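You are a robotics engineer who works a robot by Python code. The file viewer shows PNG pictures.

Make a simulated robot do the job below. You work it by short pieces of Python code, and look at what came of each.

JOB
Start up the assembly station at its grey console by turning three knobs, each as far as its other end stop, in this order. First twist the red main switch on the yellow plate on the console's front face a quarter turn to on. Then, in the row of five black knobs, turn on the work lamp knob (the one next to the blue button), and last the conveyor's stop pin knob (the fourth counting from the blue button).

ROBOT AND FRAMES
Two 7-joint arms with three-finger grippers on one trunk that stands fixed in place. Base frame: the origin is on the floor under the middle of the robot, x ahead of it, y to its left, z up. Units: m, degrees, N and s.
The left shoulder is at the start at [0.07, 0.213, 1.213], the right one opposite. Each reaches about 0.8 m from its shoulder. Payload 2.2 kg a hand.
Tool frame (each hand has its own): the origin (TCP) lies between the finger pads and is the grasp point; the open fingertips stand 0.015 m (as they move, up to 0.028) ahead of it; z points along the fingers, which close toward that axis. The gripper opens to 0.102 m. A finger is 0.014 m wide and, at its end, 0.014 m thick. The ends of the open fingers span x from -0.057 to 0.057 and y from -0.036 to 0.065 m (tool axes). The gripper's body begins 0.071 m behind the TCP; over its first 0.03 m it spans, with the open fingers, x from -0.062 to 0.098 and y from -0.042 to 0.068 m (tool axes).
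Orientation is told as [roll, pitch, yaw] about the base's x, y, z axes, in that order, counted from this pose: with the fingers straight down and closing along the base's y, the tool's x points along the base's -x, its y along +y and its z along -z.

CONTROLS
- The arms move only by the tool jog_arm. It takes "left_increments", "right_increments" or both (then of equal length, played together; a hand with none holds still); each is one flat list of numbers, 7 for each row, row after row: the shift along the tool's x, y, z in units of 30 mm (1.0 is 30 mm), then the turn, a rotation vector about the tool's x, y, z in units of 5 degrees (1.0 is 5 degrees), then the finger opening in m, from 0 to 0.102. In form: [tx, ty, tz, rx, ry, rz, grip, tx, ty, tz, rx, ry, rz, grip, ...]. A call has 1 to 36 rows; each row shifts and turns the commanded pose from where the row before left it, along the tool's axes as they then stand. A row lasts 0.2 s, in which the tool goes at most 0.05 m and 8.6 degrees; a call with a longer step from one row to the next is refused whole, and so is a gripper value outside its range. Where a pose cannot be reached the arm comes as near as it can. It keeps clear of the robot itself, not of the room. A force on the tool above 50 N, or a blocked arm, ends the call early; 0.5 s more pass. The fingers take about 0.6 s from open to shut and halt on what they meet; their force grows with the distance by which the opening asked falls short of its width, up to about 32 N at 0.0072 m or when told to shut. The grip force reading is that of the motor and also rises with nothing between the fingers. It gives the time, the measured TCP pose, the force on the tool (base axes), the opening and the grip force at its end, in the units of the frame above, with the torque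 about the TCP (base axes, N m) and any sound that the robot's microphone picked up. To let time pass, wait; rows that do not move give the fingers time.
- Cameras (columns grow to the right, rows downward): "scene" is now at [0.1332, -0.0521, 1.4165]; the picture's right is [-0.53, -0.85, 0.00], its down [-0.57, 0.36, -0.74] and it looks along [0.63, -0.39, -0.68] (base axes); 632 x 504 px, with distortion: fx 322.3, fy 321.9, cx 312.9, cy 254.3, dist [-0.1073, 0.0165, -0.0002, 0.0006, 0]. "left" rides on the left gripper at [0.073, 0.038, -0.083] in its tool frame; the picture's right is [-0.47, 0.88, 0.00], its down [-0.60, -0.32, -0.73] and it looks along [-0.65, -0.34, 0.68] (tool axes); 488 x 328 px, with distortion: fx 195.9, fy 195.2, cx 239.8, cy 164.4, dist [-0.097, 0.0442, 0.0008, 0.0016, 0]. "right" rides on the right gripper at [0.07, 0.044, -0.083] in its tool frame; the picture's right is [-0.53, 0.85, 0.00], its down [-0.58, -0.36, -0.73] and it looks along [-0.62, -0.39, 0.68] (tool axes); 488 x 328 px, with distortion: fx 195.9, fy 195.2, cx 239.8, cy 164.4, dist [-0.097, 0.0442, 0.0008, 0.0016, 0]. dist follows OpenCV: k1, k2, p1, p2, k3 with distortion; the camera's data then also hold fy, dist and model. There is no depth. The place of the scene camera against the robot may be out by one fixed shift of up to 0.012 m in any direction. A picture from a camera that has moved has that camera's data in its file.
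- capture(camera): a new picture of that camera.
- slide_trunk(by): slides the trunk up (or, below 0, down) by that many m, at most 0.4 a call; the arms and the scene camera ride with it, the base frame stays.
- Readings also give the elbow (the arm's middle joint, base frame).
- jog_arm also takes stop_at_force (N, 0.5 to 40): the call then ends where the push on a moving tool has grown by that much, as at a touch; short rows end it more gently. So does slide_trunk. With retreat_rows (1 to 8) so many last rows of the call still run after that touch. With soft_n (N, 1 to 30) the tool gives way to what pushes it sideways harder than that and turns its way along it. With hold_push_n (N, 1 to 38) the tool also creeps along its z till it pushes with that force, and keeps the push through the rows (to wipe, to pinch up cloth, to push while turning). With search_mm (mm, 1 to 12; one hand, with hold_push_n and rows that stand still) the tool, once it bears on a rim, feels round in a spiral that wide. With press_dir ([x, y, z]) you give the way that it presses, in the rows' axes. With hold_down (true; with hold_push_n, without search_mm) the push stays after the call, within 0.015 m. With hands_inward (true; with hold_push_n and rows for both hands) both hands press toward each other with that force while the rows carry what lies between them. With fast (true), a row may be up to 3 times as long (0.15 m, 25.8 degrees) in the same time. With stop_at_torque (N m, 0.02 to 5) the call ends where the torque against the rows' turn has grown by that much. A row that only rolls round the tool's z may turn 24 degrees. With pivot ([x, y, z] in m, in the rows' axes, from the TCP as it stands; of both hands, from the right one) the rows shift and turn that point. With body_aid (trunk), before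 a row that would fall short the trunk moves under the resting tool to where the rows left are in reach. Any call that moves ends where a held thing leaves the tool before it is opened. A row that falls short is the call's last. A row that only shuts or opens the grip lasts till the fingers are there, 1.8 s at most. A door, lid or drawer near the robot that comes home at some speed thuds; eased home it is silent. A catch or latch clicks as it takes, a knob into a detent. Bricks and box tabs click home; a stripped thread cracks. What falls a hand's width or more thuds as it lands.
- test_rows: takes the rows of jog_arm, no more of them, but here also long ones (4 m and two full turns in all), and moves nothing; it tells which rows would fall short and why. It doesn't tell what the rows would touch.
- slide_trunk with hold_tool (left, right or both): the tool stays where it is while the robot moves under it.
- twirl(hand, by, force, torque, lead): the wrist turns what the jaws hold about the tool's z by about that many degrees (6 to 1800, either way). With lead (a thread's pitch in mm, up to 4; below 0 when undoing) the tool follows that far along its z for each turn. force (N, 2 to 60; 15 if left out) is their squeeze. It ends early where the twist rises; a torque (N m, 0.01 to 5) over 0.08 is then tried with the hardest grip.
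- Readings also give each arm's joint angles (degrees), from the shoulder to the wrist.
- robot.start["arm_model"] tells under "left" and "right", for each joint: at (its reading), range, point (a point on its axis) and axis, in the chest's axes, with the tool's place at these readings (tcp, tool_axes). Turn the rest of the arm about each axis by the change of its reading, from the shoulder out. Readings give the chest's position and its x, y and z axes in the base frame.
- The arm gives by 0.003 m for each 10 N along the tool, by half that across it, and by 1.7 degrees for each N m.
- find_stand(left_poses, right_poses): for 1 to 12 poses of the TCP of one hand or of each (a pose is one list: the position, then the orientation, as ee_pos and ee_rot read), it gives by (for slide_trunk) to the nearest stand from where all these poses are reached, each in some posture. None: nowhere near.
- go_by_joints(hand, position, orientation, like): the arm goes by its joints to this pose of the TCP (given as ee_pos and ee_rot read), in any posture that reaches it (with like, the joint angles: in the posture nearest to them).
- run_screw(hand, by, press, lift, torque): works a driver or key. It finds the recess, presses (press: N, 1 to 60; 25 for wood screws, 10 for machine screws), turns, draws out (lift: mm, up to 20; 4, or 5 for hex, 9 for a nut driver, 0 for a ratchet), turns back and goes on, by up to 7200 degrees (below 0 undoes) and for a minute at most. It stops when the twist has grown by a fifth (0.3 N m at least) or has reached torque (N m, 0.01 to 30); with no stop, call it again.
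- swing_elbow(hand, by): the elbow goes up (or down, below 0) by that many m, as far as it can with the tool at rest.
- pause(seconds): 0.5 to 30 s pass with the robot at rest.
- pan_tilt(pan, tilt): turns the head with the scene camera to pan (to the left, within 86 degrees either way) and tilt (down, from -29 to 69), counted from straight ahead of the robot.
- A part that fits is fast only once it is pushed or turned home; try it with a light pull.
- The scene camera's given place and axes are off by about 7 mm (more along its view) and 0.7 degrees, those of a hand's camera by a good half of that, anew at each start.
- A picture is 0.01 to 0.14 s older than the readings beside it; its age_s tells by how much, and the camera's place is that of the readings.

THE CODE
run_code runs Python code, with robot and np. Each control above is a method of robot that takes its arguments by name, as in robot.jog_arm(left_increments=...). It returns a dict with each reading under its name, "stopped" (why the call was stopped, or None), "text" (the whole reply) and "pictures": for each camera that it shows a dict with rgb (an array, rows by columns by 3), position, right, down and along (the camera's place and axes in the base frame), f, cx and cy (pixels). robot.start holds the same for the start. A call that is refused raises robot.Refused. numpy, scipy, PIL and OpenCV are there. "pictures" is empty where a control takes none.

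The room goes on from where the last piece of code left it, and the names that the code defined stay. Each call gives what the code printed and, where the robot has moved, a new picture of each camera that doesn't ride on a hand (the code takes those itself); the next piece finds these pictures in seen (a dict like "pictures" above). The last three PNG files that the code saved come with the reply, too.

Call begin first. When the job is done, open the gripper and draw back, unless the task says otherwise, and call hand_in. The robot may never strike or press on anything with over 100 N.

Request:
begin()

```text
The code runs in /workdir/runs/start0.
time_s: 0.0
left_ee_pos: [0.459, -0.0689, 1.2036]
left_ee_rot: [0.0, 0.1, 0.1]
left_ft_force: [-0.2, 0.5, 0.3]
left_ft_torque: [0.01, -0.01, -0.02]
left_opening: 0.0999
left_gripper_force: 0.0
left_joint angles: [106.5, -3.9, -71.5, 64.0, 98.1, -112.4, 72.3]
left_elbow: [0.3531, 0.1646, 1.305]
right_ee_pos: [0.3233, -0.5002, 1.2667]
right_ee_rot: [0.0, 0.0, 0.0]
right_ft_force: [0.4, 0.5, -0.9]
right_ft_torque: [0.01, -0.03, -0.02]
right_opening: 0.0998
right_gripper_force: 0.0
right_joint angles: [114.8, 2.6, 63.4, 84.9, 64.9, 115.2, 80.8]
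right_elbow: [0.3357, -0.2495, 1.3498]
trunk travel left (down, up): [-0.75, 0.19]
chest position: [-0.0004, -0.0001, 1.2133]
chest axes: [[1.0, -0.0002, 0.0], [0.0002, 1.0, 0.0], [0.0, 0.0, 1.0]]
head pan, tilt: [-32.0, 42.5]
at 0 s; pictures: scene
```

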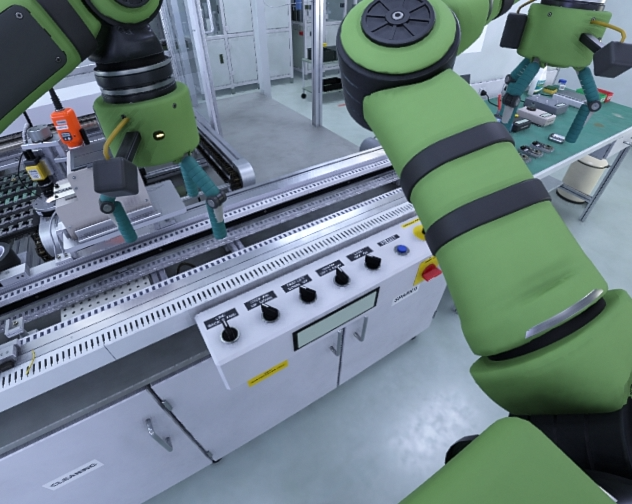

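```python
import json, cv2
from PIL import Image
print(robot.start.keys())
for k,v in robot.start.items():
    if k not in('pictures','text'): print(k, v)
p=robot.start['pictures']['scene']
print({k:v for k,v in p.items() if k!='rgb'})
im=Image.fromarray(p['rgb']).crop((180,190,480,400)).resize((1200,840),Image.LANCZOS); im.save('a.png')
for h in ['left','right']:
    r=robot.capture(camera=h)
    q=r['pictures'][h]
    print({k:v for k,v in q.items() if k!='rgb'})
    Image.fromarray(q['rgb']).resize((976,656),Image.LANCZOS).save(h+'.png')
```

```text
dict_keys(['stopped', 'text', 'time_s', 'left_ee_pos', 'left_ee_rot', 'left_ft_force', 'left_ft_torque', 'left_opening', 'left_gripper_force', 'left_joint angles', 'left_elbow', 'right_ee_pos', 'right_ee_rot', 'right_ft_force', 'right_ft_torque', 'right_opening', 'right_gripper_force', 'right_joint angles', 'right_elbow', 'trunk travel left (down, up)', 'chest position', 'chest axes', 'head pan, tilt', 'pictures', 'arm_model'])
stopped None
time_s 0.0
left_ee_pos [0.459, -0.0689, 1.2036]
left_ee_rot [0.0, 0.1, 0.1]
left_ft_force [-0.2, 0.5, 0.3]
left_ft_torque [0.01, -0.01, -0.02]
left_opening 0.0999
left_gripper_force 0.0
left_joint angles [106.5, -3.9, -71.5, 64.0, 98.1, -112.4, 72.3]
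left_elbow [0.3531, 0.1646, 1.305]
right_ee_pos [0.3233, -0.5002, 1.2667]
right_ee_rot [0.0, 0.0, 0.0]
right_ft_force [0.4, 0.5, -0.9]
right_ft_torque [0.01, -0.03, -0.02]
right_opening 0.0998
right_gripper_force 0.0
right_joint angles [114.8, 2.6, 63.4, 84.9, 64.9, 115.2, 80.8]
right_elbow [0.3357, -0.2495, 1.3498]
trunk travel left (down, up) [-0.75, 0.19]
chest position [-0.0004, -0.0001, 1.2133]
chest axes [[1.0, -0.0002, 0.0], [0.0002, 1.0, 0.0], [0.0, 0.0, 1.0]]
head pan, tilt [-32.0, 42.5]
arm_model {'left': {'at': [106.5, -3.93, -71.48, 64.01, 98.06, -112.42, 72.3], 'range': [[-66.0, 170.0], [-23.0, 147.0], [-147.0, 147.0], [2.0, 144.0], [-164.0, 164.0], [-115.0, 115.0], [-172.0, 172.0]], 'point': [[0.07, 0.1462, 0.0], [0.07, 0.2133, 0.0], [0.1566, 0.2071, 0.0256], [0.3541, 0.1654, 0.0937], [0.4059, 0.0972, 0.1313], [0.4593, -0.0695, 0.2035], [0.4593, -0.0695, 0.1485]], 'axis': [[0.0, -1.0, 0.0], [-0.284, 0.0, 0.9588], [-0.9566, 0.0685, -0.2833], [0.2484, -0.3169, -0.9154], [-0.2822, 0.8803, -0.3813], [-0.9523, -0.3051, 0.0004], [0.0004, 0.0001, 1.0]], 'slides': [False, False, False, False, False, False, False], 'tcp': [0.4592, -0.0695, -0.01], 'tool_axes': [[-1.0, -0.0011, 0.0004], [-0.0011, 1.0, -0.0001], [-0.0004, -0.0001, -1.0]]}, 'right': {'at': [114.81, 2.6, 63.35, 84.92, 64.94, 115.16, 80.83], 'range': [[-66.0, 170.0], [-23.0, 147.0], [-147.0, 147.0], [2.0, 144.0], [-164.0, 164.0], [-115.0, 115.0], [-172.0, 172.0]], 'point': [[0.07, -0.1462, 0.0], [0.07, -0.2133, 0.0], [0.1521, -0.2174, 0.0379], [0.337, -0.2526, 0.1376], [0.3507, -0.3312, 0.1866], [0.3235, -0.5003, 0.2671], [0.3235, -0.5004, 0.2121]], 'axis': [[0.0, -1.0, 0.0], [0.4197, 0.0, -0.9077], [0.9068, -0.0453, 0.4192], [0.3566, -0.448, -0.8198], [-0.1438, -0.8934, 0.4257], [0.9873, -0.159, -0.0002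], [-0.0003, -0.0004, -1.0]], 'slides': [False, False, False, False, False, False, False], 'tcp': [0.3235, -0.5004, 0.0536], 'tool_axes': [[-1.0, -0.0004, 0.0003], [-0.0004, 1.0, -0.0004], [-0.0003, -0.0004, -1.0]]}}
{'position': array([ 0.1332, -0.0521,  1.4165]), 'right': array([-0.5306, -0.8476,  0.    ]), 'down': array([-0.5724,  0.3583, -0.7375]), 'along': array([ 0.6251, -0.3913, -0.6753]), 'f': 322.3, 'cx': 312.9, 'cy': 254.3, 'fy': 321.9, 'dist': array([-0.1073,  0.0165, -0.0002,  0.0006,  0.    ]), 'model': 'radial', 'age_s': 0.1}
{'position': array([ 0.3858, -0.0308,  1.2852]), 'right': array([0.4645, 0.8856, 0.0019]), 'down': array([ 0.6047, -0.3187,  0.73  ]), 'along': array([ 0.647 , -0.338 , -0.6835]), 'f': 195.9, 'cx': 239.8, 'cy': 164.4, 'fy': 195.2, 'dist': array([-0.097 ,  0.0442,  0.0008,  0.0016,  0.    ]), 'model': 'radial', 'age_s': 0.093}
{'position': array([ 0.2525, -0.4554,  1.3495]), 'right': array([ 0.5336,  0.8457, -0.0019]), 'down': array([ 0.5778, -0.363 ,  0.7311]), 'along': array([ 0.6175, -0.3911, -0.6823]), 'f': 195.9, 'cx': 239.8, 'cy': 164.4, 'fy': 195.2, 'dist': array([-0.097 ,  0.0442,  0.0008,  0.0016,  0.    ]), 'model': 'radial', 'age_s': 0.084}
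at 0 s; pictures: a.png, left.png, right.png
```

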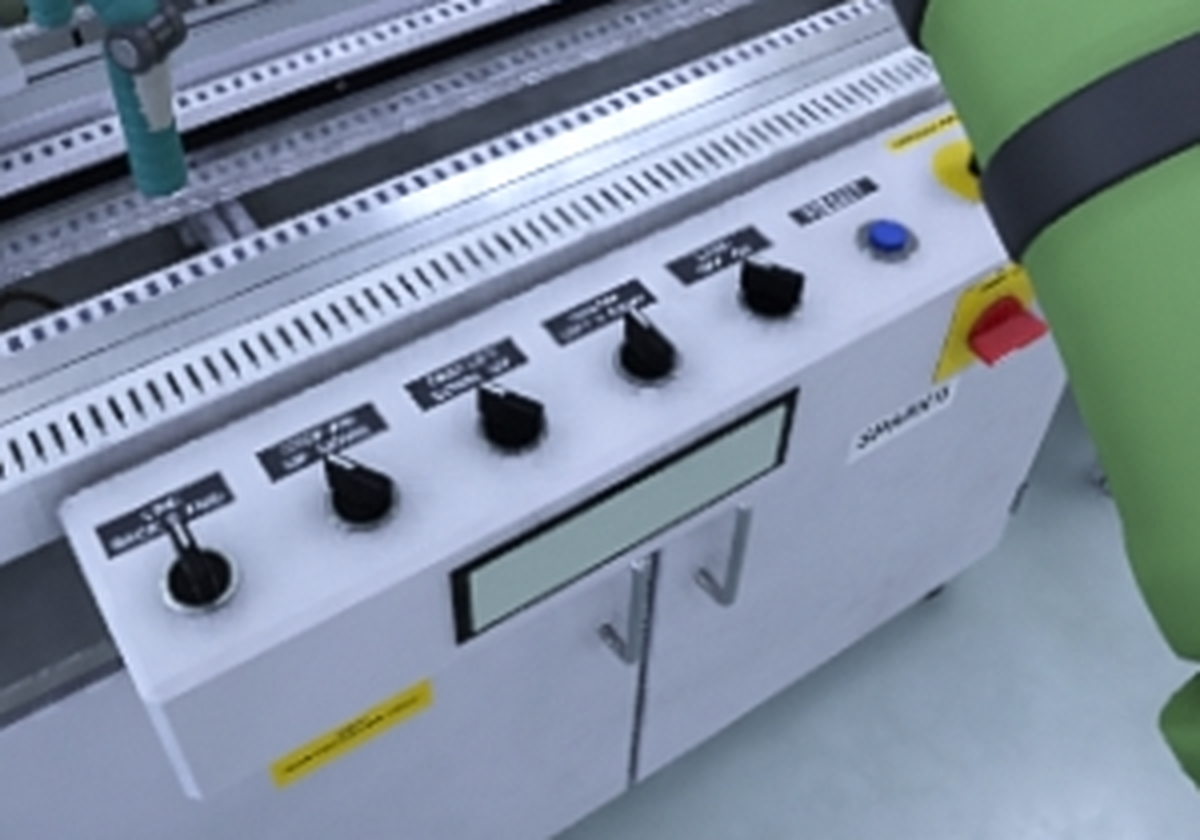

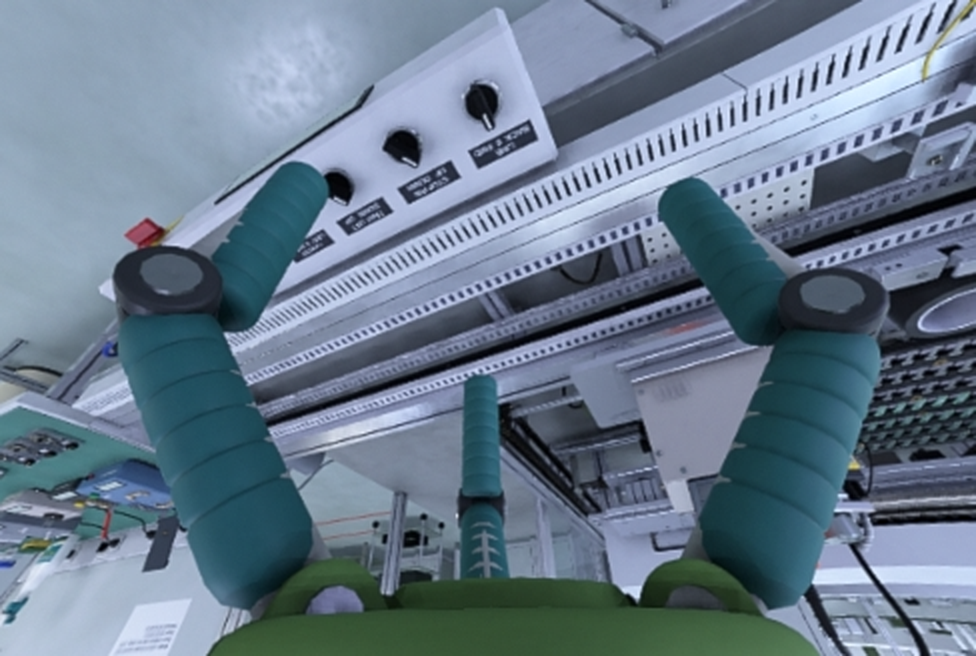

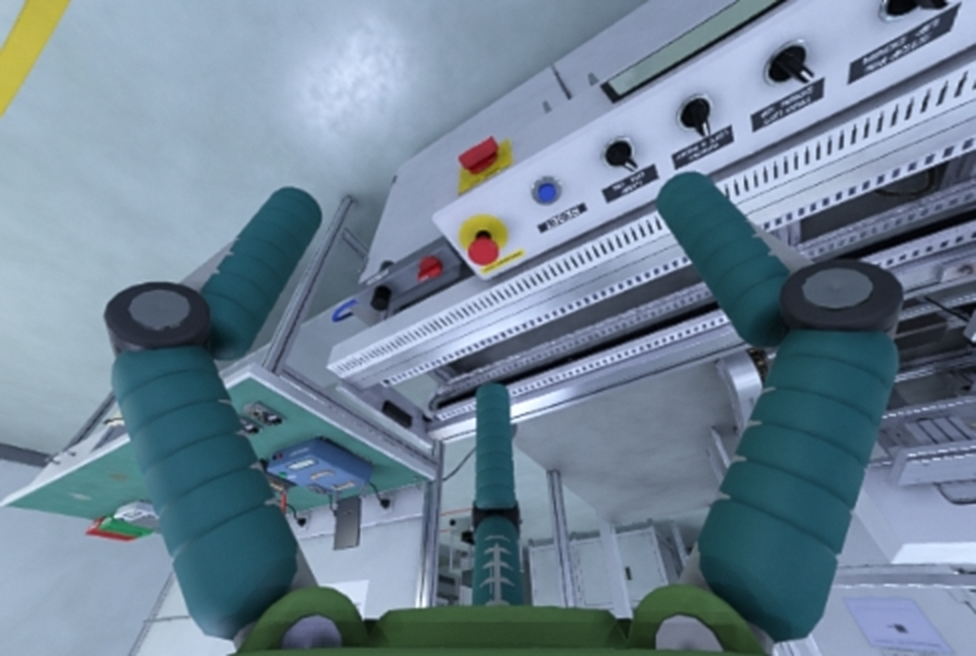

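```python
from scipy.spatial.transform import Rotation as Rot
np.set_printoptions(precision=4,suppress=True)
def Kmat(c): return np.array([[c['f'],0,c['cx']],[0,c.get('fy',c['f']),c['cy']],[0,0,1.]])
def Rc(c): return np.array([c['right'],c['down'],c['along']]).T
def ray(c,uv):
    n=cv2.undistortPointsIter(np.array([[uv]],float),Kmat(c),np.array(c['dist'],float),None,None,(3,100,1e-9))[0,0]
    d=Rc(c)@np.array([n[0],n[1],1.]); return np.array(c['position'],float),d/np.linalg.norm(d)
def proj(c,P):
    P=np.atleast_2d(P).astype(float); q=(P-np.array(c['position']))@Rc(c)
    return cv2.projectPoints(q,np.zeros(3),np.zeros(3),Kmat(c),np.array(c['dist'],float))[0][:,0]
def tri(obs):
    A=np.zeros((3,3));b=np.zeros(3);rs=[ray(c,uv) for c,uv in obs]
    for o,d in rs:
        M=np.eye(3)-np.outer(d,d);A+=M;b+=M@o
    P=np.linalg.solve(A,b)
    return P,[round(float(np.linalg.norm(np.cross(P-o,d))),4) for o,d in rs]
def onplane(c,uv,p0,n):
    o,d=ray(c,uv); return o+d*np.dot(np.array(p0)-o,n)/np.dot(d,n)
S0=robot.start['pictures']['scene']
L0=robot.capture(camera='left')['pictures']['left']; R0=robot.capture(camera='right')['pictures']['right']
print('k5',tri([(S0,(230,335)),(L0,(241,50))]))
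print('k4',tri([(S0,(270.5,314.3)),(L0,(201,73))]))
print('k3',tri([(S0,(308.3,296.3)),(R0,(393,30.5))]))
print('k2',tri([(S0,(342,279.5)),(R0,(347.5,55.5))]))
print('k1',tri([(S0,(373,263.3)),(R0,(310,76.5))]))
print('blue',tri([(S0,(401.8,249.3)),(R0,(273,95))]))
print('red',tri([(S0,(431,273.8)),(R0,(239.5,78.5)),(L0,(72,116))]))
```

```text
k5 (array([ 0.4749, -0.0851,  0.9368]), [0.0108, 0.0108])
k4 (array([ 0.4783, -0.167 ,  0.9322]), [0.0111, 0.0111])
k3 (array([ 0.4759, -0.2594,  0.9346]), [0.0047, 0.0047])
k2 (array([ 0.476 , -0.3397,  0.9362]), [0.0048, 0.0048])
k1 (array([ 0.475 , -0.4191,  0.9424]), [0.0045, 0.0045])
blue (array([ 0.4749, -0.5041,  0.941 ]), [0.0057, 0.0057])
red (array([ 0.4255, -0.5656,  0.8587]), [0.0135, 0.0015, 0.0147])
at 0 s; pictures: none, as the robot has not moved
```

```python
RD=np.diag([-1.,1,-1])
def e2R(e): return Rot.from_euler('xyz',e,degrees=True).as_matrix()@RD
def R2e(R): return Rot.from_matrix(R@RD.T).as_euler('xyz',degrees=True)
ST={}
def upd(r):
    for k,v in r.items():
        if k not in('pictures','text'): ST[k]=v
    return r
upd(robot.start)
def pose(h): return np.array(ST[h+'_ee_pos'],float),e2R(ST[h+'_ee_rot'])
AM=robot.start['arm_model']
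def fk(h,q,chest=None):
    m=AM[h]; chest=np.array(ST['chest position']) if chest is None else np.array(chest)
    R=np.eye(3);t=np.zeros(3);pts=[]
    for i in range(7):
        p=np.array(m['point'][i]);a=np.array(m['axis'][i]);a=a/np.linalg.norm(a)
        pts.append(R@p+t+chest)
        Ri=Rot.from_rotvec(a*np.radians(q[i]-m['at'][i])).as_matrix()
        t=R@(p-Ri@p)+t;R=R@Ri
    return R@np.array(m['tcp'])+t+chest,R@np.array(m['tool_axes']).T,np.array(pts)
print(fk('right',ST['right_joint angles']))
from scipy.optimize import least_squares
def ik(h,P,R,q0,chest=None,w=1e-4):
    rg=np.array(AM[h]['range']);q0=np.clip(q0,rg[:,0]+1,rg[:,1]-1)
    def f(q):
        p,r,_=fk(h,q,chest)
        return np.r_[(p-P),0.2*Rot.from_matrix(r@R.T).as_rotvec(),w*np.radians(q-q0)]
    s=least_squares(f,q0,bounds=(rg[:,0],rg[:,1]))
    return s.x,np.linalg.norm(s.fun[:6])
def Rfront(roll):  # tool z along base +x, rolled about it
    return e2R([0,-90,0])@Rot.from_euler('z',roll,degrees=True).as_matrix()
rng=np.random.default_rng(0)
rg=np.array(AM['right']['range'])
for dz in [0,-0.15]:
  for x in [0.27,0.42]:
    print('dz',dz,'x',x)
    seenq=[]
    for i in range(8):
        q,e=ik('right',np.array([x,-0.565,0.86]),Rfront(180),rng.uniform(rg[:,0],rg[:,1]),[0,0,1.2133+dz])
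        if e<1e-3: print(q.round(0),fk('right',q,[0,0,1.2133+dz])[2][3])
```

```text
(array([ 0.3232, -0.5003,  1.2667]), array([[-1.    , -0.0013, -0.0011],
       [-0.0013,  1.    ,  0.0011],
       [ 0.0011,  0.0011, -1.    ]]), array([[ 0.0696, -0.1463,  1.2133],
       [ 0.0696, -0.2134,  1.2133],
       [ 0.1517, -0.2175,  1.2512],
       [ 0.3366, -0.2527,  1.3508],
       [ 0.3504, -0.3313,  1.3998],
       [ 0.3233, -0.5005,  1.4802],
       [ 0.3233, -0.5005,  1.4252]]))
dz 0 x 0.27
[ -47.   74.  -30.   74.   75.   80. -172.] [ 0.0156 -0.4991  1.129 ]
[  21.   16.  119.   74. -123.  115. -103.] [ 0.16   -0.3188  0.944 ]
[ -7.  10.  84.  74. -82.  85. -97.] [ 0.0384 -0.2927  0.9227]
[   7.   11.  102.   74. -101.  100.  -97.] [ 0.1007 -0.2959  0.9235]
[ -19.   13.   70.   74.  -65.   73. -101.] [-0.013  -0.3049  0.9367]
[ -9.  80. -81.  74. -91. -91.   6.] [ 0.0614 -0.5054  1.1333]
dz 0 x 0.42
[-20.  37.  23.  66. 164. -41.  54.] [ 0.0143 -0.4048  0.9853]
[ 17.  75. -84.  66. -95. -68.   9.] [ 0.1039 -0.4965  1.1112]
[  9.  13.  73.  66. -92.  73. -99.] [ 0.1237 -0.307   0.9302]
[ 170.  109.  136.   66.   70.   58. -169.] [ 0.0693 -0.4912  1.0926]
dz -0.15 x 0.27
[  15.   13.  103.  103.   78. -109.  112.] [ 0.1405 -0.309   0.7847]
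[ -66.   32.   54.  103.   -4.   38. -117.] [-0.1455 -0.3928  0.9489]
[-51.  24.  61. 103. 145. -44.  87.] [-0.1291 -0.3572  0.886 ]
[  20.   14.  105.  103. -105.  113.  -69.] [ 0.1592 -0.3137  0.7917]
[ 125.   66.  121.  103.  -74. -114.    9.] [ 0.1625 -0.4979  1.1101]
[  21.   15.  106.  103.   73. -115.  111.] [ 0.1665 -0.316   0.7951]
[ 123.   65.  122.  103.  -73. -115.    9.] [ 0.1665 -0.4969  1.1081]
dz -0.15 x 0.42
[  55.   12.  107.   97.   33. -115.   87.] [ 0.3023 -0.304   0.8914]
[ 136.   65.  141.   97.  108.   83. -171.] [ 0.1623 -0.4946  1.1274]
[-18.  28.  51.  97. -74.  43. -68.] [ 0.0071 -0.3739  0.8143]
[  21.   10.   80.   97. -111.   87.  -71.] [ 0.1794 -0.2946  0.7928]
[ -66.   64.   39.   97. -128.  -29.   20.] [-0.0272 -0.4921  0.9955]
[ -51.   54.   38.   97. -162.  -22.   45.] [-0.0423 -0.4679  0.9437]
[ -3.  19.  61.  97.  90. -60. 115.] [ 0.0682 -0.3335  0.7852]
[139.  67. 140.  97. -74. -81.   8.] [ 0.1531 -0.4977  1.1263]
at 0 s; pictures: none, as the robot has not moved
```

```python
GR={'left':0.1,'right':0.1}
def rows_to(h,P,R,grip=None,step=0.03,ang=6.,n=None,start=None):
    p0,R0=pose(h) if start is None else start
    P=np.array(P,float); g=GR[h] if grip is None else grip
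    rv=Rot.from_matrix(R0.T@R).as_rotvec()
    if n is None: n=int(max(1,np.ceil(np.linalg.norm(P-p0)/step),np.ceil(np.degrees(np.linalg.norm(rv))/ang)))
    out=[];Rk=R0.copy();dR=Rot.from_rotvec(rv/n).as_matrix()
    for i in range(n):
        out+=list(Rk.T@(P-p0)/n/0.03)+list(np.degrees(rv/n)/5)+[g];Rk=Rk@dR
    return [float(x) for x in out]
def show(r,h):
    print('t',r['time_s'],'stopped:',r['stopped'],'| pos',r[h+'_ee_pos'],'rot',r[h+'_ee_rot'],'F',r[h+'_ft_force'],'T',r[h+'_ft_torque'],'open',r[h+'_opening'],'gf',r[h+'_gripper_force'],'q',r[h+'_joint angles'],'elbow',r[h+'_elbow'])
    for l in r['text'].split('\n'):
        if not any(l.startswith(s) for s in('left_','right_','time_s','trunk travel','chest','head pan')): print('  >>',l)
def jog(h,rows,**k):
    r=upd(robot.jog_arm(**{h+'_increments':rows},**k));GR[h]=rows[-1];show(r,h);return r
def moveto(h,P,R=None,grip=None,step=0.03,ang=6.,n=None,**k):
    R=pose(h)[1] if R is None else R
    return jog(h,rows_to(h,P,R,grip,step,ang,n),**k)
def test(h,P,R):
    print(robot.test_rows(**{h+'_increments':rows_to(h,P,R)})['text'])
PIC={}
def cap(h,name,scale=2,rot=0):
    r=upd(robot.capture(camera=h));c=r['pictures'][h]
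    if h!='scene': c['tcp'],c['R']=pose(h)
    PIC[name]=c
    im=Image.fromarray(c['rgb']);im=im.resize((int(im.width*scale),int(im.height*scale)),Image.LANCZOS)
    if rot: im=im.rotate(rot,expand=True)
    im.save(name+'.png');return c
def crop(name,box,scale=6,out='crop.png',rot=0):
    im=Image.fromarray(PIC[name]['rgb']).crop(box);im=im.resize((int(im.width*scale),int(im.height*scale)),Image.BICUBIC)
    if rot: im=im.rotate(rot,expand=True)
    im.save(out)
test('right',[0.40,-0.42,1.08],e2R([0,0,0]))
test('right',[0.40,-0.42,1.08],e2R([0,0,32]))
```

```text
every row is in reach
every row is in reach
at 0 s; pictures: scene
```

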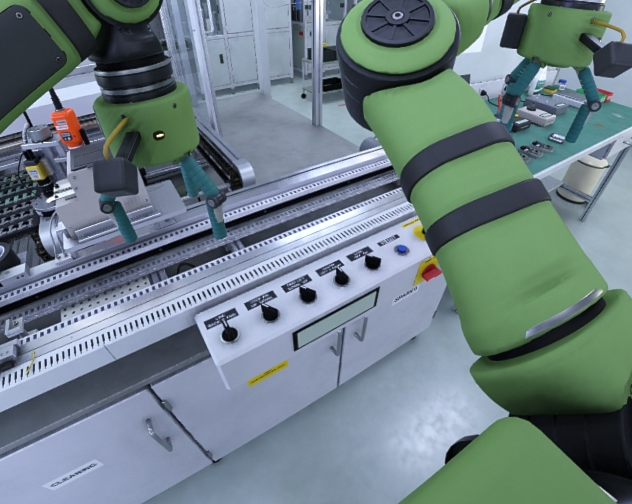

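```python
PIC['S0']=S0
R0['tcp'],R0['R']=pose('right');PIC['R0']=R0
r=moveto('right',[0.42,-0.46,1.07],e2R([0,0,32]))
c=cap('right','r1',2.5,180)
```

```text
t 2.2 stopped: None | pos [0.4214, -0.4601, 1.0699] rot [0.0, 0.0, 32.0] F [1.5, -0.1, 0.5] T [0.0, 0.0, 0.0] open 0.0998 gf 0.2 q [104.5, -10.4, 93.4, 94.8, 75.8, 88.2, 64.3] elbow [0.3627, -0.1895, 1.283]
  >> right joints allow a turn about the tool's z of: [110.0, -280.0]
at 2 s; pictures: scene, r1.png
```

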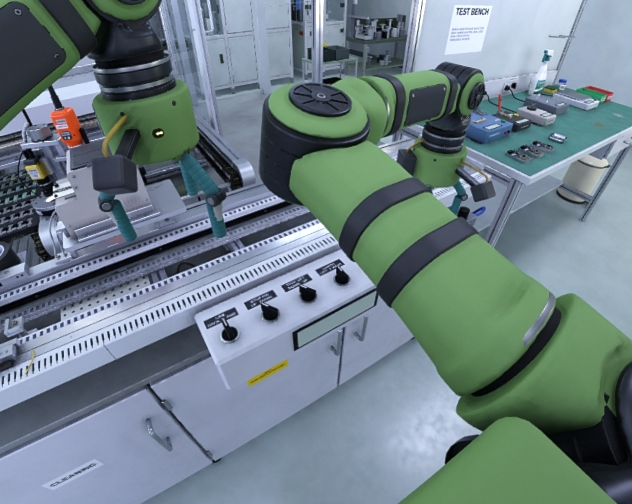

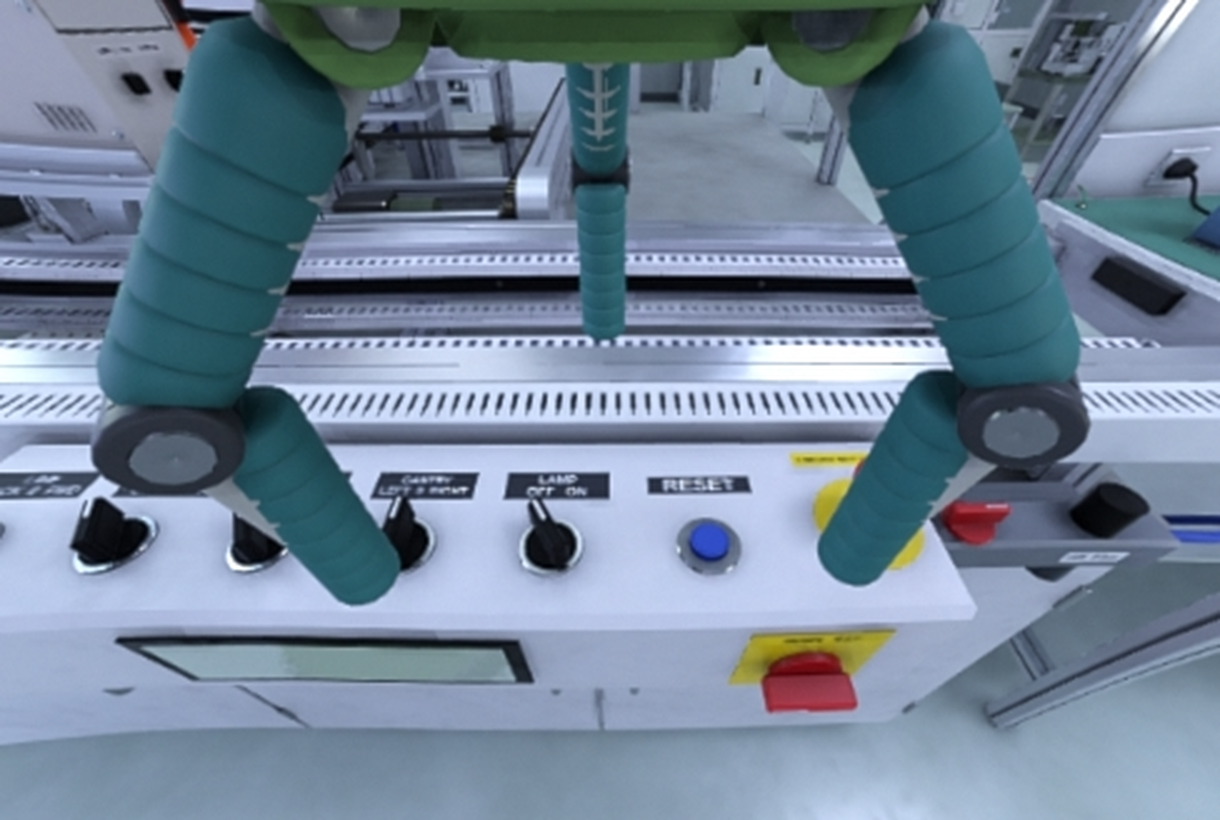

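```python
r=moveto('right',[0.43,-0.42,1.03],e2R([0,0,32]))
c=cap('right','r2',2.5,180)
r=moveto('right',[0.36,-0.56,1.03],e2R([0,0,32]))
c=cap('right','r3',2.5,180)
r=moveto('right',[0.33,-0.57,0.93],e2R([0,0,32]))
c=cap('right','r4',2.5,180)
```

```text
t 3.3 stopped: None | pos [0.4274, -0.4221, 1.0291] rot [-0.1, -0.1, 31.9] F [0.0, 1.3, -0.7] T [0.02, 0.03, 0.02] open 0.0998 gf 0.1 q [100.8, -17.5, 96.7, 100.5, 80.5, 84.9, 66.1] elbow [0.3601, -0.1498, 1.2625]
  >> right joints allow a turn about the tool's z of: [100.0, -270.0]
t 5.1 stopped: None | pos [0.3625, -0.5586, 1.0316] rot [0.0, -0.1, 31.9] F [0.0, 0.5, -0.2] T [0.0, -0.01, -0.01] open 0.0998 gf 0.1 q [100.7, 7.2, 94.0, 89.1, 79.2, 85.0, 52.6] elbow [0.3611, -0.2824, 1.2634]
  >> right joints allow a turn about the tool's z of: [120.0, -280.0]
t 6.5 stopped: None | pos [0.331, -0.5687, 0.9291] rot [0.0, -0.2, 31.9] F [-0.6, -0.1, -0.7] T [0.02, -0.03, 0.0] open 0.0998 gf 0.0 q [91.4, 11.5, 104.0, 91.4, 88.9, 75.8, 45.5] elbow [0.3562, -0.3023, 1.2111]
  >> right joints allow a turn about the tool's z of: [120.0, -220.0]
at 6 s; pictures: scene, r2.png, r3.png, r4.png
```

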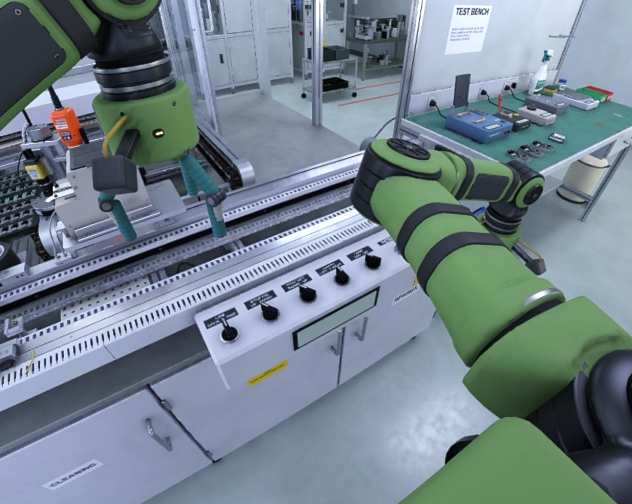

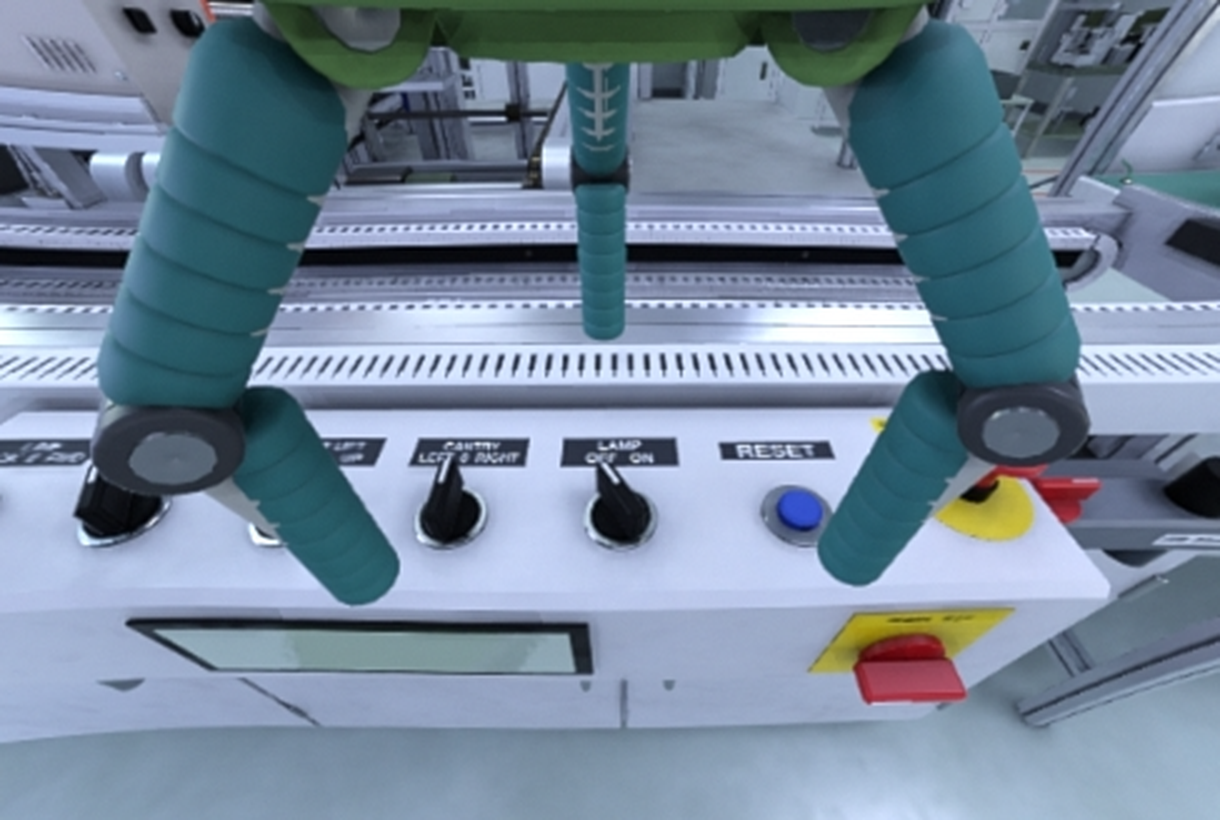

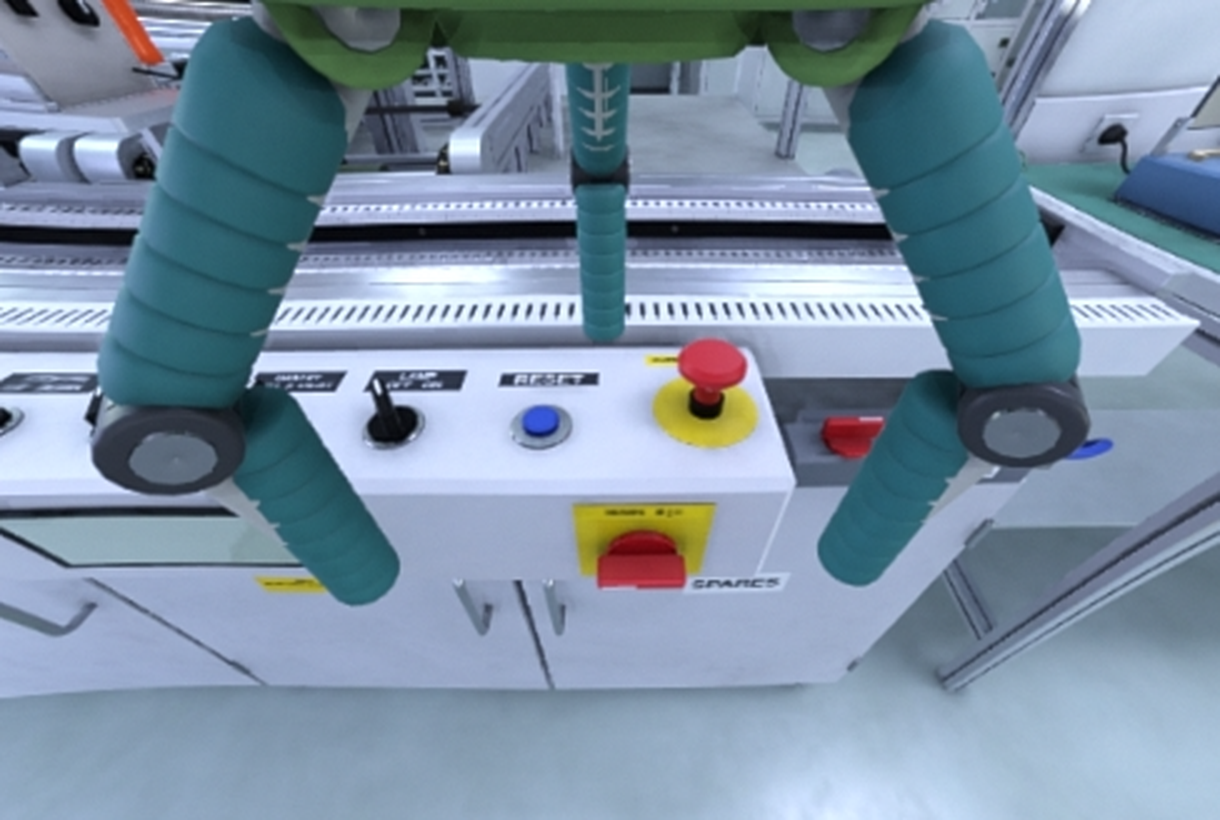

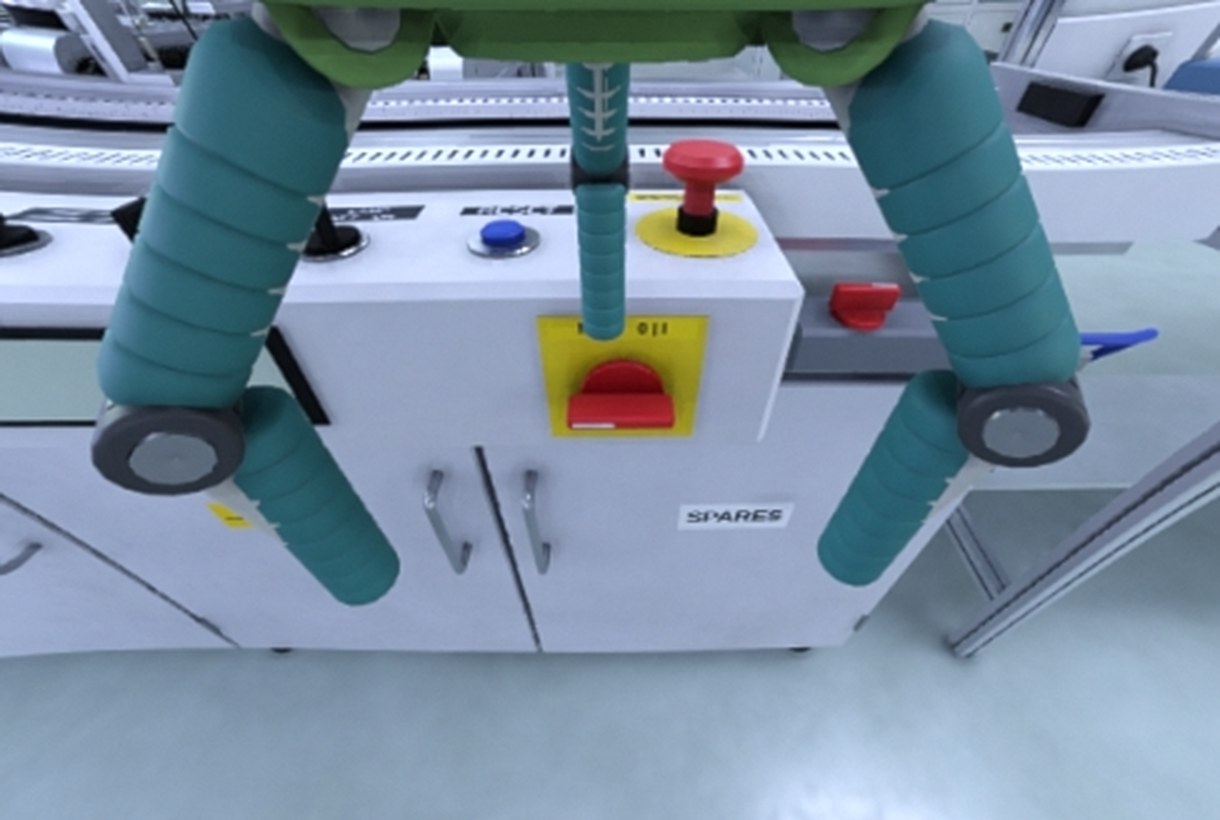

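```python
def D(X,Y,s=2.5): return ((488*s-X)/s-0.5,(328*s-Y)/s-0.5)
OB={
'blue':{'r1':D(709,540),'r2':D(800,508),'r3':D(541,419),'r4':D(503,231)},
'plateTL':{'r1':D(752,634),'r2':D(852,614),'r3':D(573,504),'r4':D(537,316)},
'plateTR':{'r1':D(896,630),'r2':D(1015,608),'r3':D(716,503),'r4':D(709,316)},
'plateBL':{'r1':D(729,684),'r2':D(808,672),'r3':D(581,575),'r4':D(553,436)},
'hFL':{'r1':D(766,710),'r2':D(866,701),'r3':D(599,586),'r4':D(568,421)},
'hFR':{'r1':D(857,708),'r2':D(966,697),'r3':D(685,587),'r4':D(674,421)},
'lampring':{'r1':D(551,547),'r2':D(620,519),'r3':D(394,426)},
'lamplabTL':{'r1':D(508,473),'r2':D(563,438)},
'lamplabBR':{'r1':D(610,499),'r2':D(679,466),'r3':D(463,390),'r4':D(415,219)},
'resetTL':{'r1':D(648,477),'r2':D(719,443),'r3':D(501,373),'r4':D(463,207)},
'cornerFR':{'r1':D(976,610),'r2':D(1109,591),'r3':D(795,484),'r4':D(804,294)},
'k4ring':{'r1':D(115,544),'r2':D(123,517)},
'dispTR':{'r1':D(519,640),'r2':D(590,623)},
'dispBR':{'r1':D(535,684),'r2':D(594,675),'r4':D(331,425)},
}
for k,o in OB.items(): print(k,*tri([(PIC[n],uv) for n,uv in o.items()]))
```

```text
blue [ 0.4847 -0.5111  0.9121] [0.0007, 0.0003, 0.0007, 0.0004]
plateTL [ 0.44   -0.5311  0.8894] [0.0004, 0.001, 0.0008, 0.0007]
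plateTR [ 0.4393 -0.6108  0.89  ] [0.0007, 0.0002, 0.0008, 0.0006]
plateBL [ 0.4388 -0.5314  0.8106] [0.0007, 0.0001, 0.0007, 0.0004]
hFL [ 0.4136 -0.5441  0.846 ] [0.0015, 0.0006, 0.0008, 0.0012]
hFR [ 0.4127 -0.595   0.847 ] [0.0006, 0.0004, 0.0006, 0.001]
lampring [ 0.4832 -0.4218  0.908 ] [0.0002, 0.0009, 0.001]
lamplabTL [ 0.5355 -0.3896  0.9101] [0.0002, 0.0002]
lamplabBR [ 0.5183 -0.4547  0.9061] [0.0005, 0.0008, 0.0014, 0.0006]
resetTL [ 0.534  -0.4785  0.9073] [0.0003, 0.0003, 0.0008, 0.0005]
cornerFR [ 0.4446 -0.6548  0.8985] [0.0005, 0.0014, 0.0012, 0.001]
k4ring [ 0.4875 -0.1568  0.9002] [0.0001, 0.0001]
dispTR [ 0.4369 -0.4074  0.8915] [0.0, 0.0]
dispBR [ 0.4361 -0.407   0.8224] [0.0003, 0.0003, 0.0003]
at 6 s; pictures: none, as the robot has not moved
```

```python
r=moveto('right',[0.33,-0.55,1.05],e2R([0,0,32]))
r=moveto('right',[0.43,-0.50,1.06],e2R([0,0,-25]));c=cap('right','r5',2,180)
r=moveto('right',[0.46,-0.48,1.06],e2R([0,0,-70]));c=cap('right','r6',2,180)
r=moveto('right',[0.43,-0.50,1.06],e2R([0,0,85]));c=cap('right','r7',2,180)
r=moveto('right',[0.46,-0.45,1.06],e2R([0,0,125]));c=cap('right','r8',2,180)
```

```text
t 8.1 stopped: None | pos [0.3283, -0.5493, 1.0502] rot [-0.2, 0.4, 32.4] F [-0.4, -0.1, 0.2] T [0.0, 0.0, -0.01] open 0.0998 gf 0.0 q [103.2, 5.5, 91.7, 97.2, 77.0, 85.1, 45.6] elbow [0.36, -0.2716, 1.2795]
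  >> right joints allow a turn about the tool's z of: [120.0, -290.0]
t 10.7 stopped: None | pos [0.4313, -0.501, 1.0606] rot [-0.1, 0.1, -24.9] F [0.7, 0.0, -0.6] T [0.0, 0.02, -0.02] open 0.0998 gf 0.0 q [99.0, -2.5, 89.3, 85.4, 81.0, 91.8, 122.0] elbow [0.3681, -0.229, 1.2602]
  >> right joints allow a turn about the tool's z of: [50.0, -330.0]
t 13.1 stopped: None | pos [0.4584, -0.4797, 1.0586] rot [0.2, 0.2, -70.0] F [-0.4, 0.4, -0.2] T [0.03, 0.01, -0.02] open 0.0998 gf 0.1 q [92.3, -4.4, 82.2, 81.9, 88.9, 98.4, 172.3] elbow [0.3742, -0.2156, 1.2316]
  >> right joints allow a turn about the tool's z of: [0.0, -340.0]
t 18.8 stopped: None | pos [0.4311, -0.5011, 1.0619] rot [0.2, 0.0, 84.8] F [-0.5, -0.9, 0.6] T [0.03, -0.02, -0.03] open 0.0998 gf 0.1 q [93.9, -2.1, 83.5, 85.0, 86.5, 97.1, 12.0] elbow [0.3714, -0.2303, 1.2443]
  >> right joints allow a turn about the tool's z of: [160.0, -180.0]
t 20.7 stopped: None | pos [0.4593, -0.4495, 1.0593] rot [0.1, -0.2, 125.0] F [-0.3, 0.9, -0.1] T [0.01, -0.03, 0.0] open 0.0998 gf 0.0 q [93.9, -10.3, 84.3, 87.1, 86.5, 96.7, -22.1] elbow [0.3723, -0.1881, 1.2383]
  >> right joints allow a turn about the tool's z of: [190.0, -150.0]
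at 21 s; pictures: scene, r6.png, r7.png, r8.png
```

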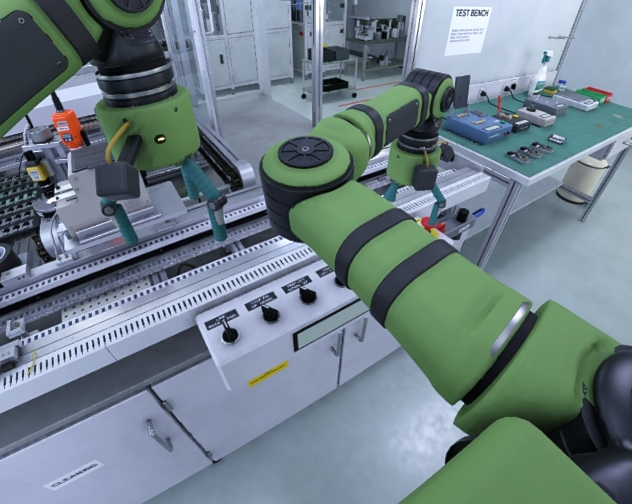

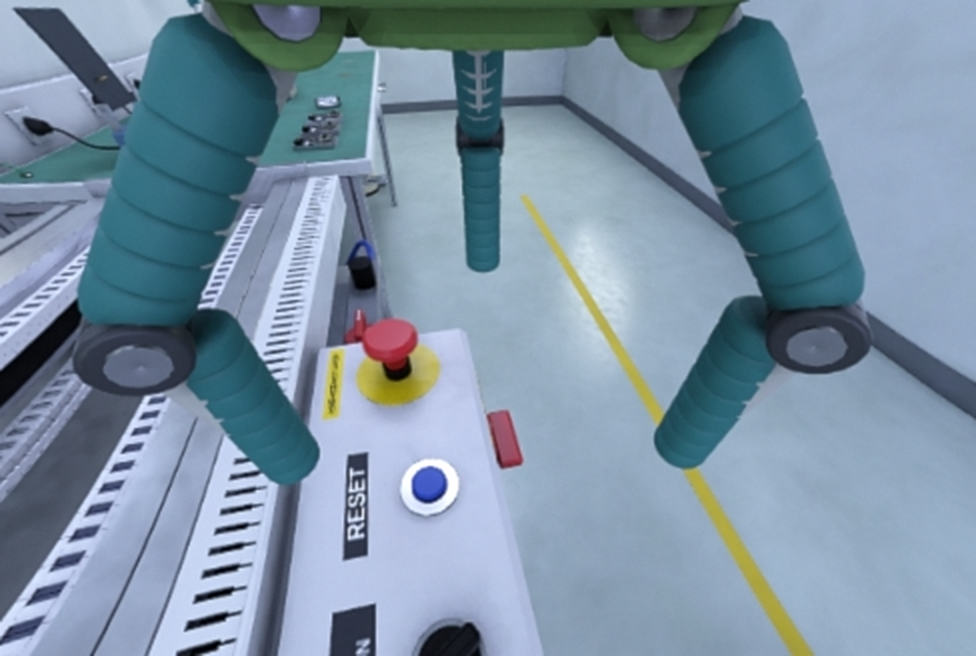

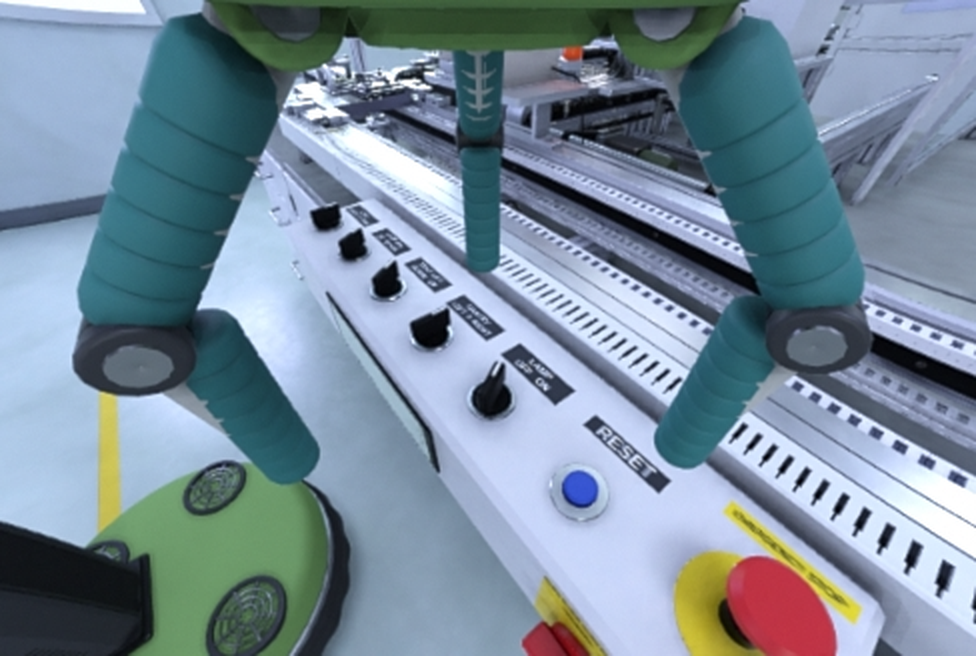

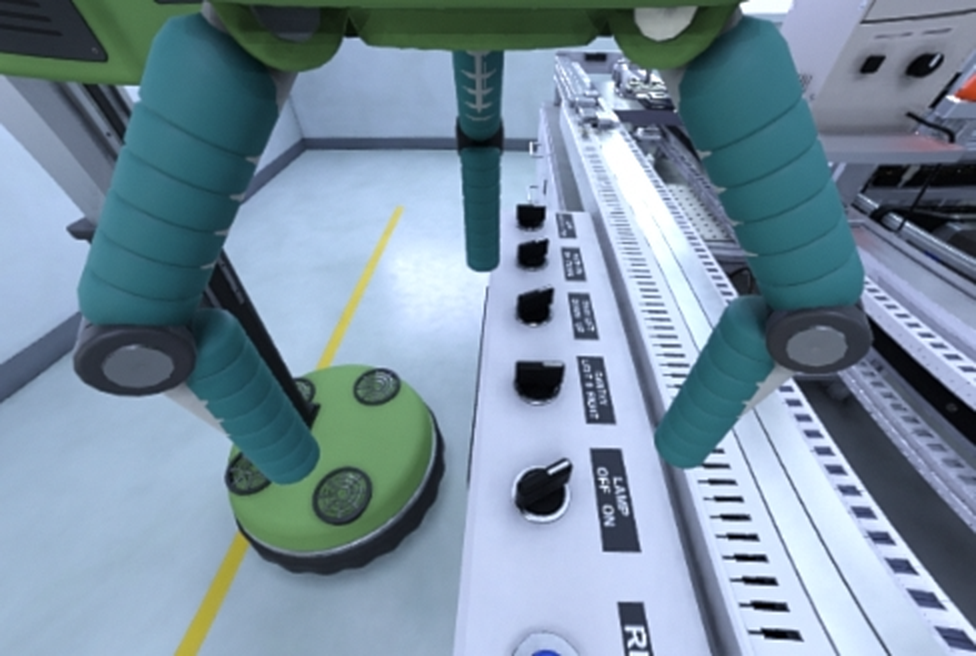

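```python
def D2(X,Y): return D(X,Y,2)
OB['blue'].update(r6=D2(429,484),r7=D2(580,488))
OB['resetTL'].update(r6=D2(343,560),r7=D2(595,415),r8=D2(643,602))
OB['resetBR']={'r1':D(752,493),'r2':D(835,459),'r3':D(599,386),'r6':D2(369,452),'r7':D2(659,493)}
OB['lamplabTL'].update(r7=D2(519,343),r8=D2(622,448))
OB['lamplabBR'].update(r6=D2(376,603),r7=D2(556,406),r8=D2(603,552))
OB['lamplabBL']={'r1':D(504,499),'r2':D(560,466),'r7':D2(501,354),'r8':D2(591,448)}
OB['lamplabTR']={'r1':D(609,473),'r2':D(676,438),'r3':D(468,370),'r4':D(425,206),'r6':D2(332,611),'r7':D2(576,392),'r8':D2(641,551)}
OB['lampring'].update(r7=D2(491,400),r8=D2(542,494))
OB['dispTR'].update(r7=D2(430,430)); OB['dispBR'].update(r7=D2(440,473))
OB['plateTL'].update(r7=D2(546,576))
def corr(c,x):
    d=dict(c);R=Rc(c)
    d['position']=np.array(c['position'])+R@x[:3]
    R=R@Rot.from_rotvec(x[3:6]).as_matrix()
    d['right'],d['down'],d['along']=R.T
    return d
keys=list(OB)
P0=np.array([tri([(PIC[n],uv) for n,uv in OB[k].items()])[0] for k in keys])
def res(z):
    x=z[:6];P=z[6:].reshape(-1,3);cs={n:corr(PIC[n],x) for n in PIC if n.startswith('r')};o=[]
    for k,p in zip(keys,P):
        for n,uv in OB[k].items(): o+=list(proj(cs[n],p)[0]-uv)
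    return np.r_[o,x[:3]/0.004*0.5,x[3:]/0.007*0.5]
z0=np.r_[np.zeros(6),P0.ravel()]
s=least_squares(res,z0,loss='soft_l1',f_scale=0.7,x_scale=0.001)
print(np.std(res(z0)),np.std(s.fun),s.x[:3],np.degrees(s.x[3:6]))
HE=s.x[:6]
for k,p in zip(keys,s.x[6:].reshape(-1,3)): print(k,p)
def rect(c,z,xr=(0.42,0.56),yr=(-0.68,-0.34),res_=0.0005):
    xs=np.arange(xr[1],xr[0],-res_);ys=np.arange(yr[1],yr[0],-res_)
    Y,X=np.meshgrid(ys,xs);P=np.c_[X.ravel(),Y.ravel(),np.full(X.size,z)]
    uv=proj(c,P).astype(np.float32).reshape(X.shape+(2,))
    return cv2.remap(c['rgb'],uv[...,0],uv[...,1],cv2.INTER_CUBIC)
ims=[rect(corr(PIC[n],HE),0.906) for n in['r1','r2','r3','r5','r6','r7','r8','r4']]
Image.fromarray(np.vstack([np.hstack(ims[i:i+2]) for i in range(0,8,2)])).save('rect.png')
```

```text
1.234621193798743 0.37426789810604144 [-0.0029  0.0025  0.0025] [-0.179   0.2836 -0.3132]
blue [ 0.4891 -0.5125  0.9126]
plateTL [ 0.4446 -0.5329  0.8899]
plateTR [ 0.4446 -0.613   0.8903]
plateBL [ 0.4437 -0.5334  0.8108]
hFL [ 0.4184 -0.5463  0.8464]
hFR [ 0.4182 -0.5974  0.8468]
lampring [ 0.488  -0.4232  0.9073]
lamplabTL [ 0.5427 -0.39    0.9075]
lamplabBR [ 0.5223 -0.4559  0.907 ]
resetTL [ 0.5394 -0.4796  0.9074]
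cornerFR [ 0.4503 -0.657   0.8987]
k4ring [ 0.4868 -0.1644  0.9051]
dispTR [ 0.4406 -0.4098  0.8935]
dispBR [ 0.4406 -0.4088  0.8224]
resetBR [ 0.5268 -0.5448  0.9068]
lamplabBL [ 0.5222 -0.3904  0.9069]
lamplabTR [ 0.5433 -0.4555  0.9072]
at 21 s; pictures: rect.png
```

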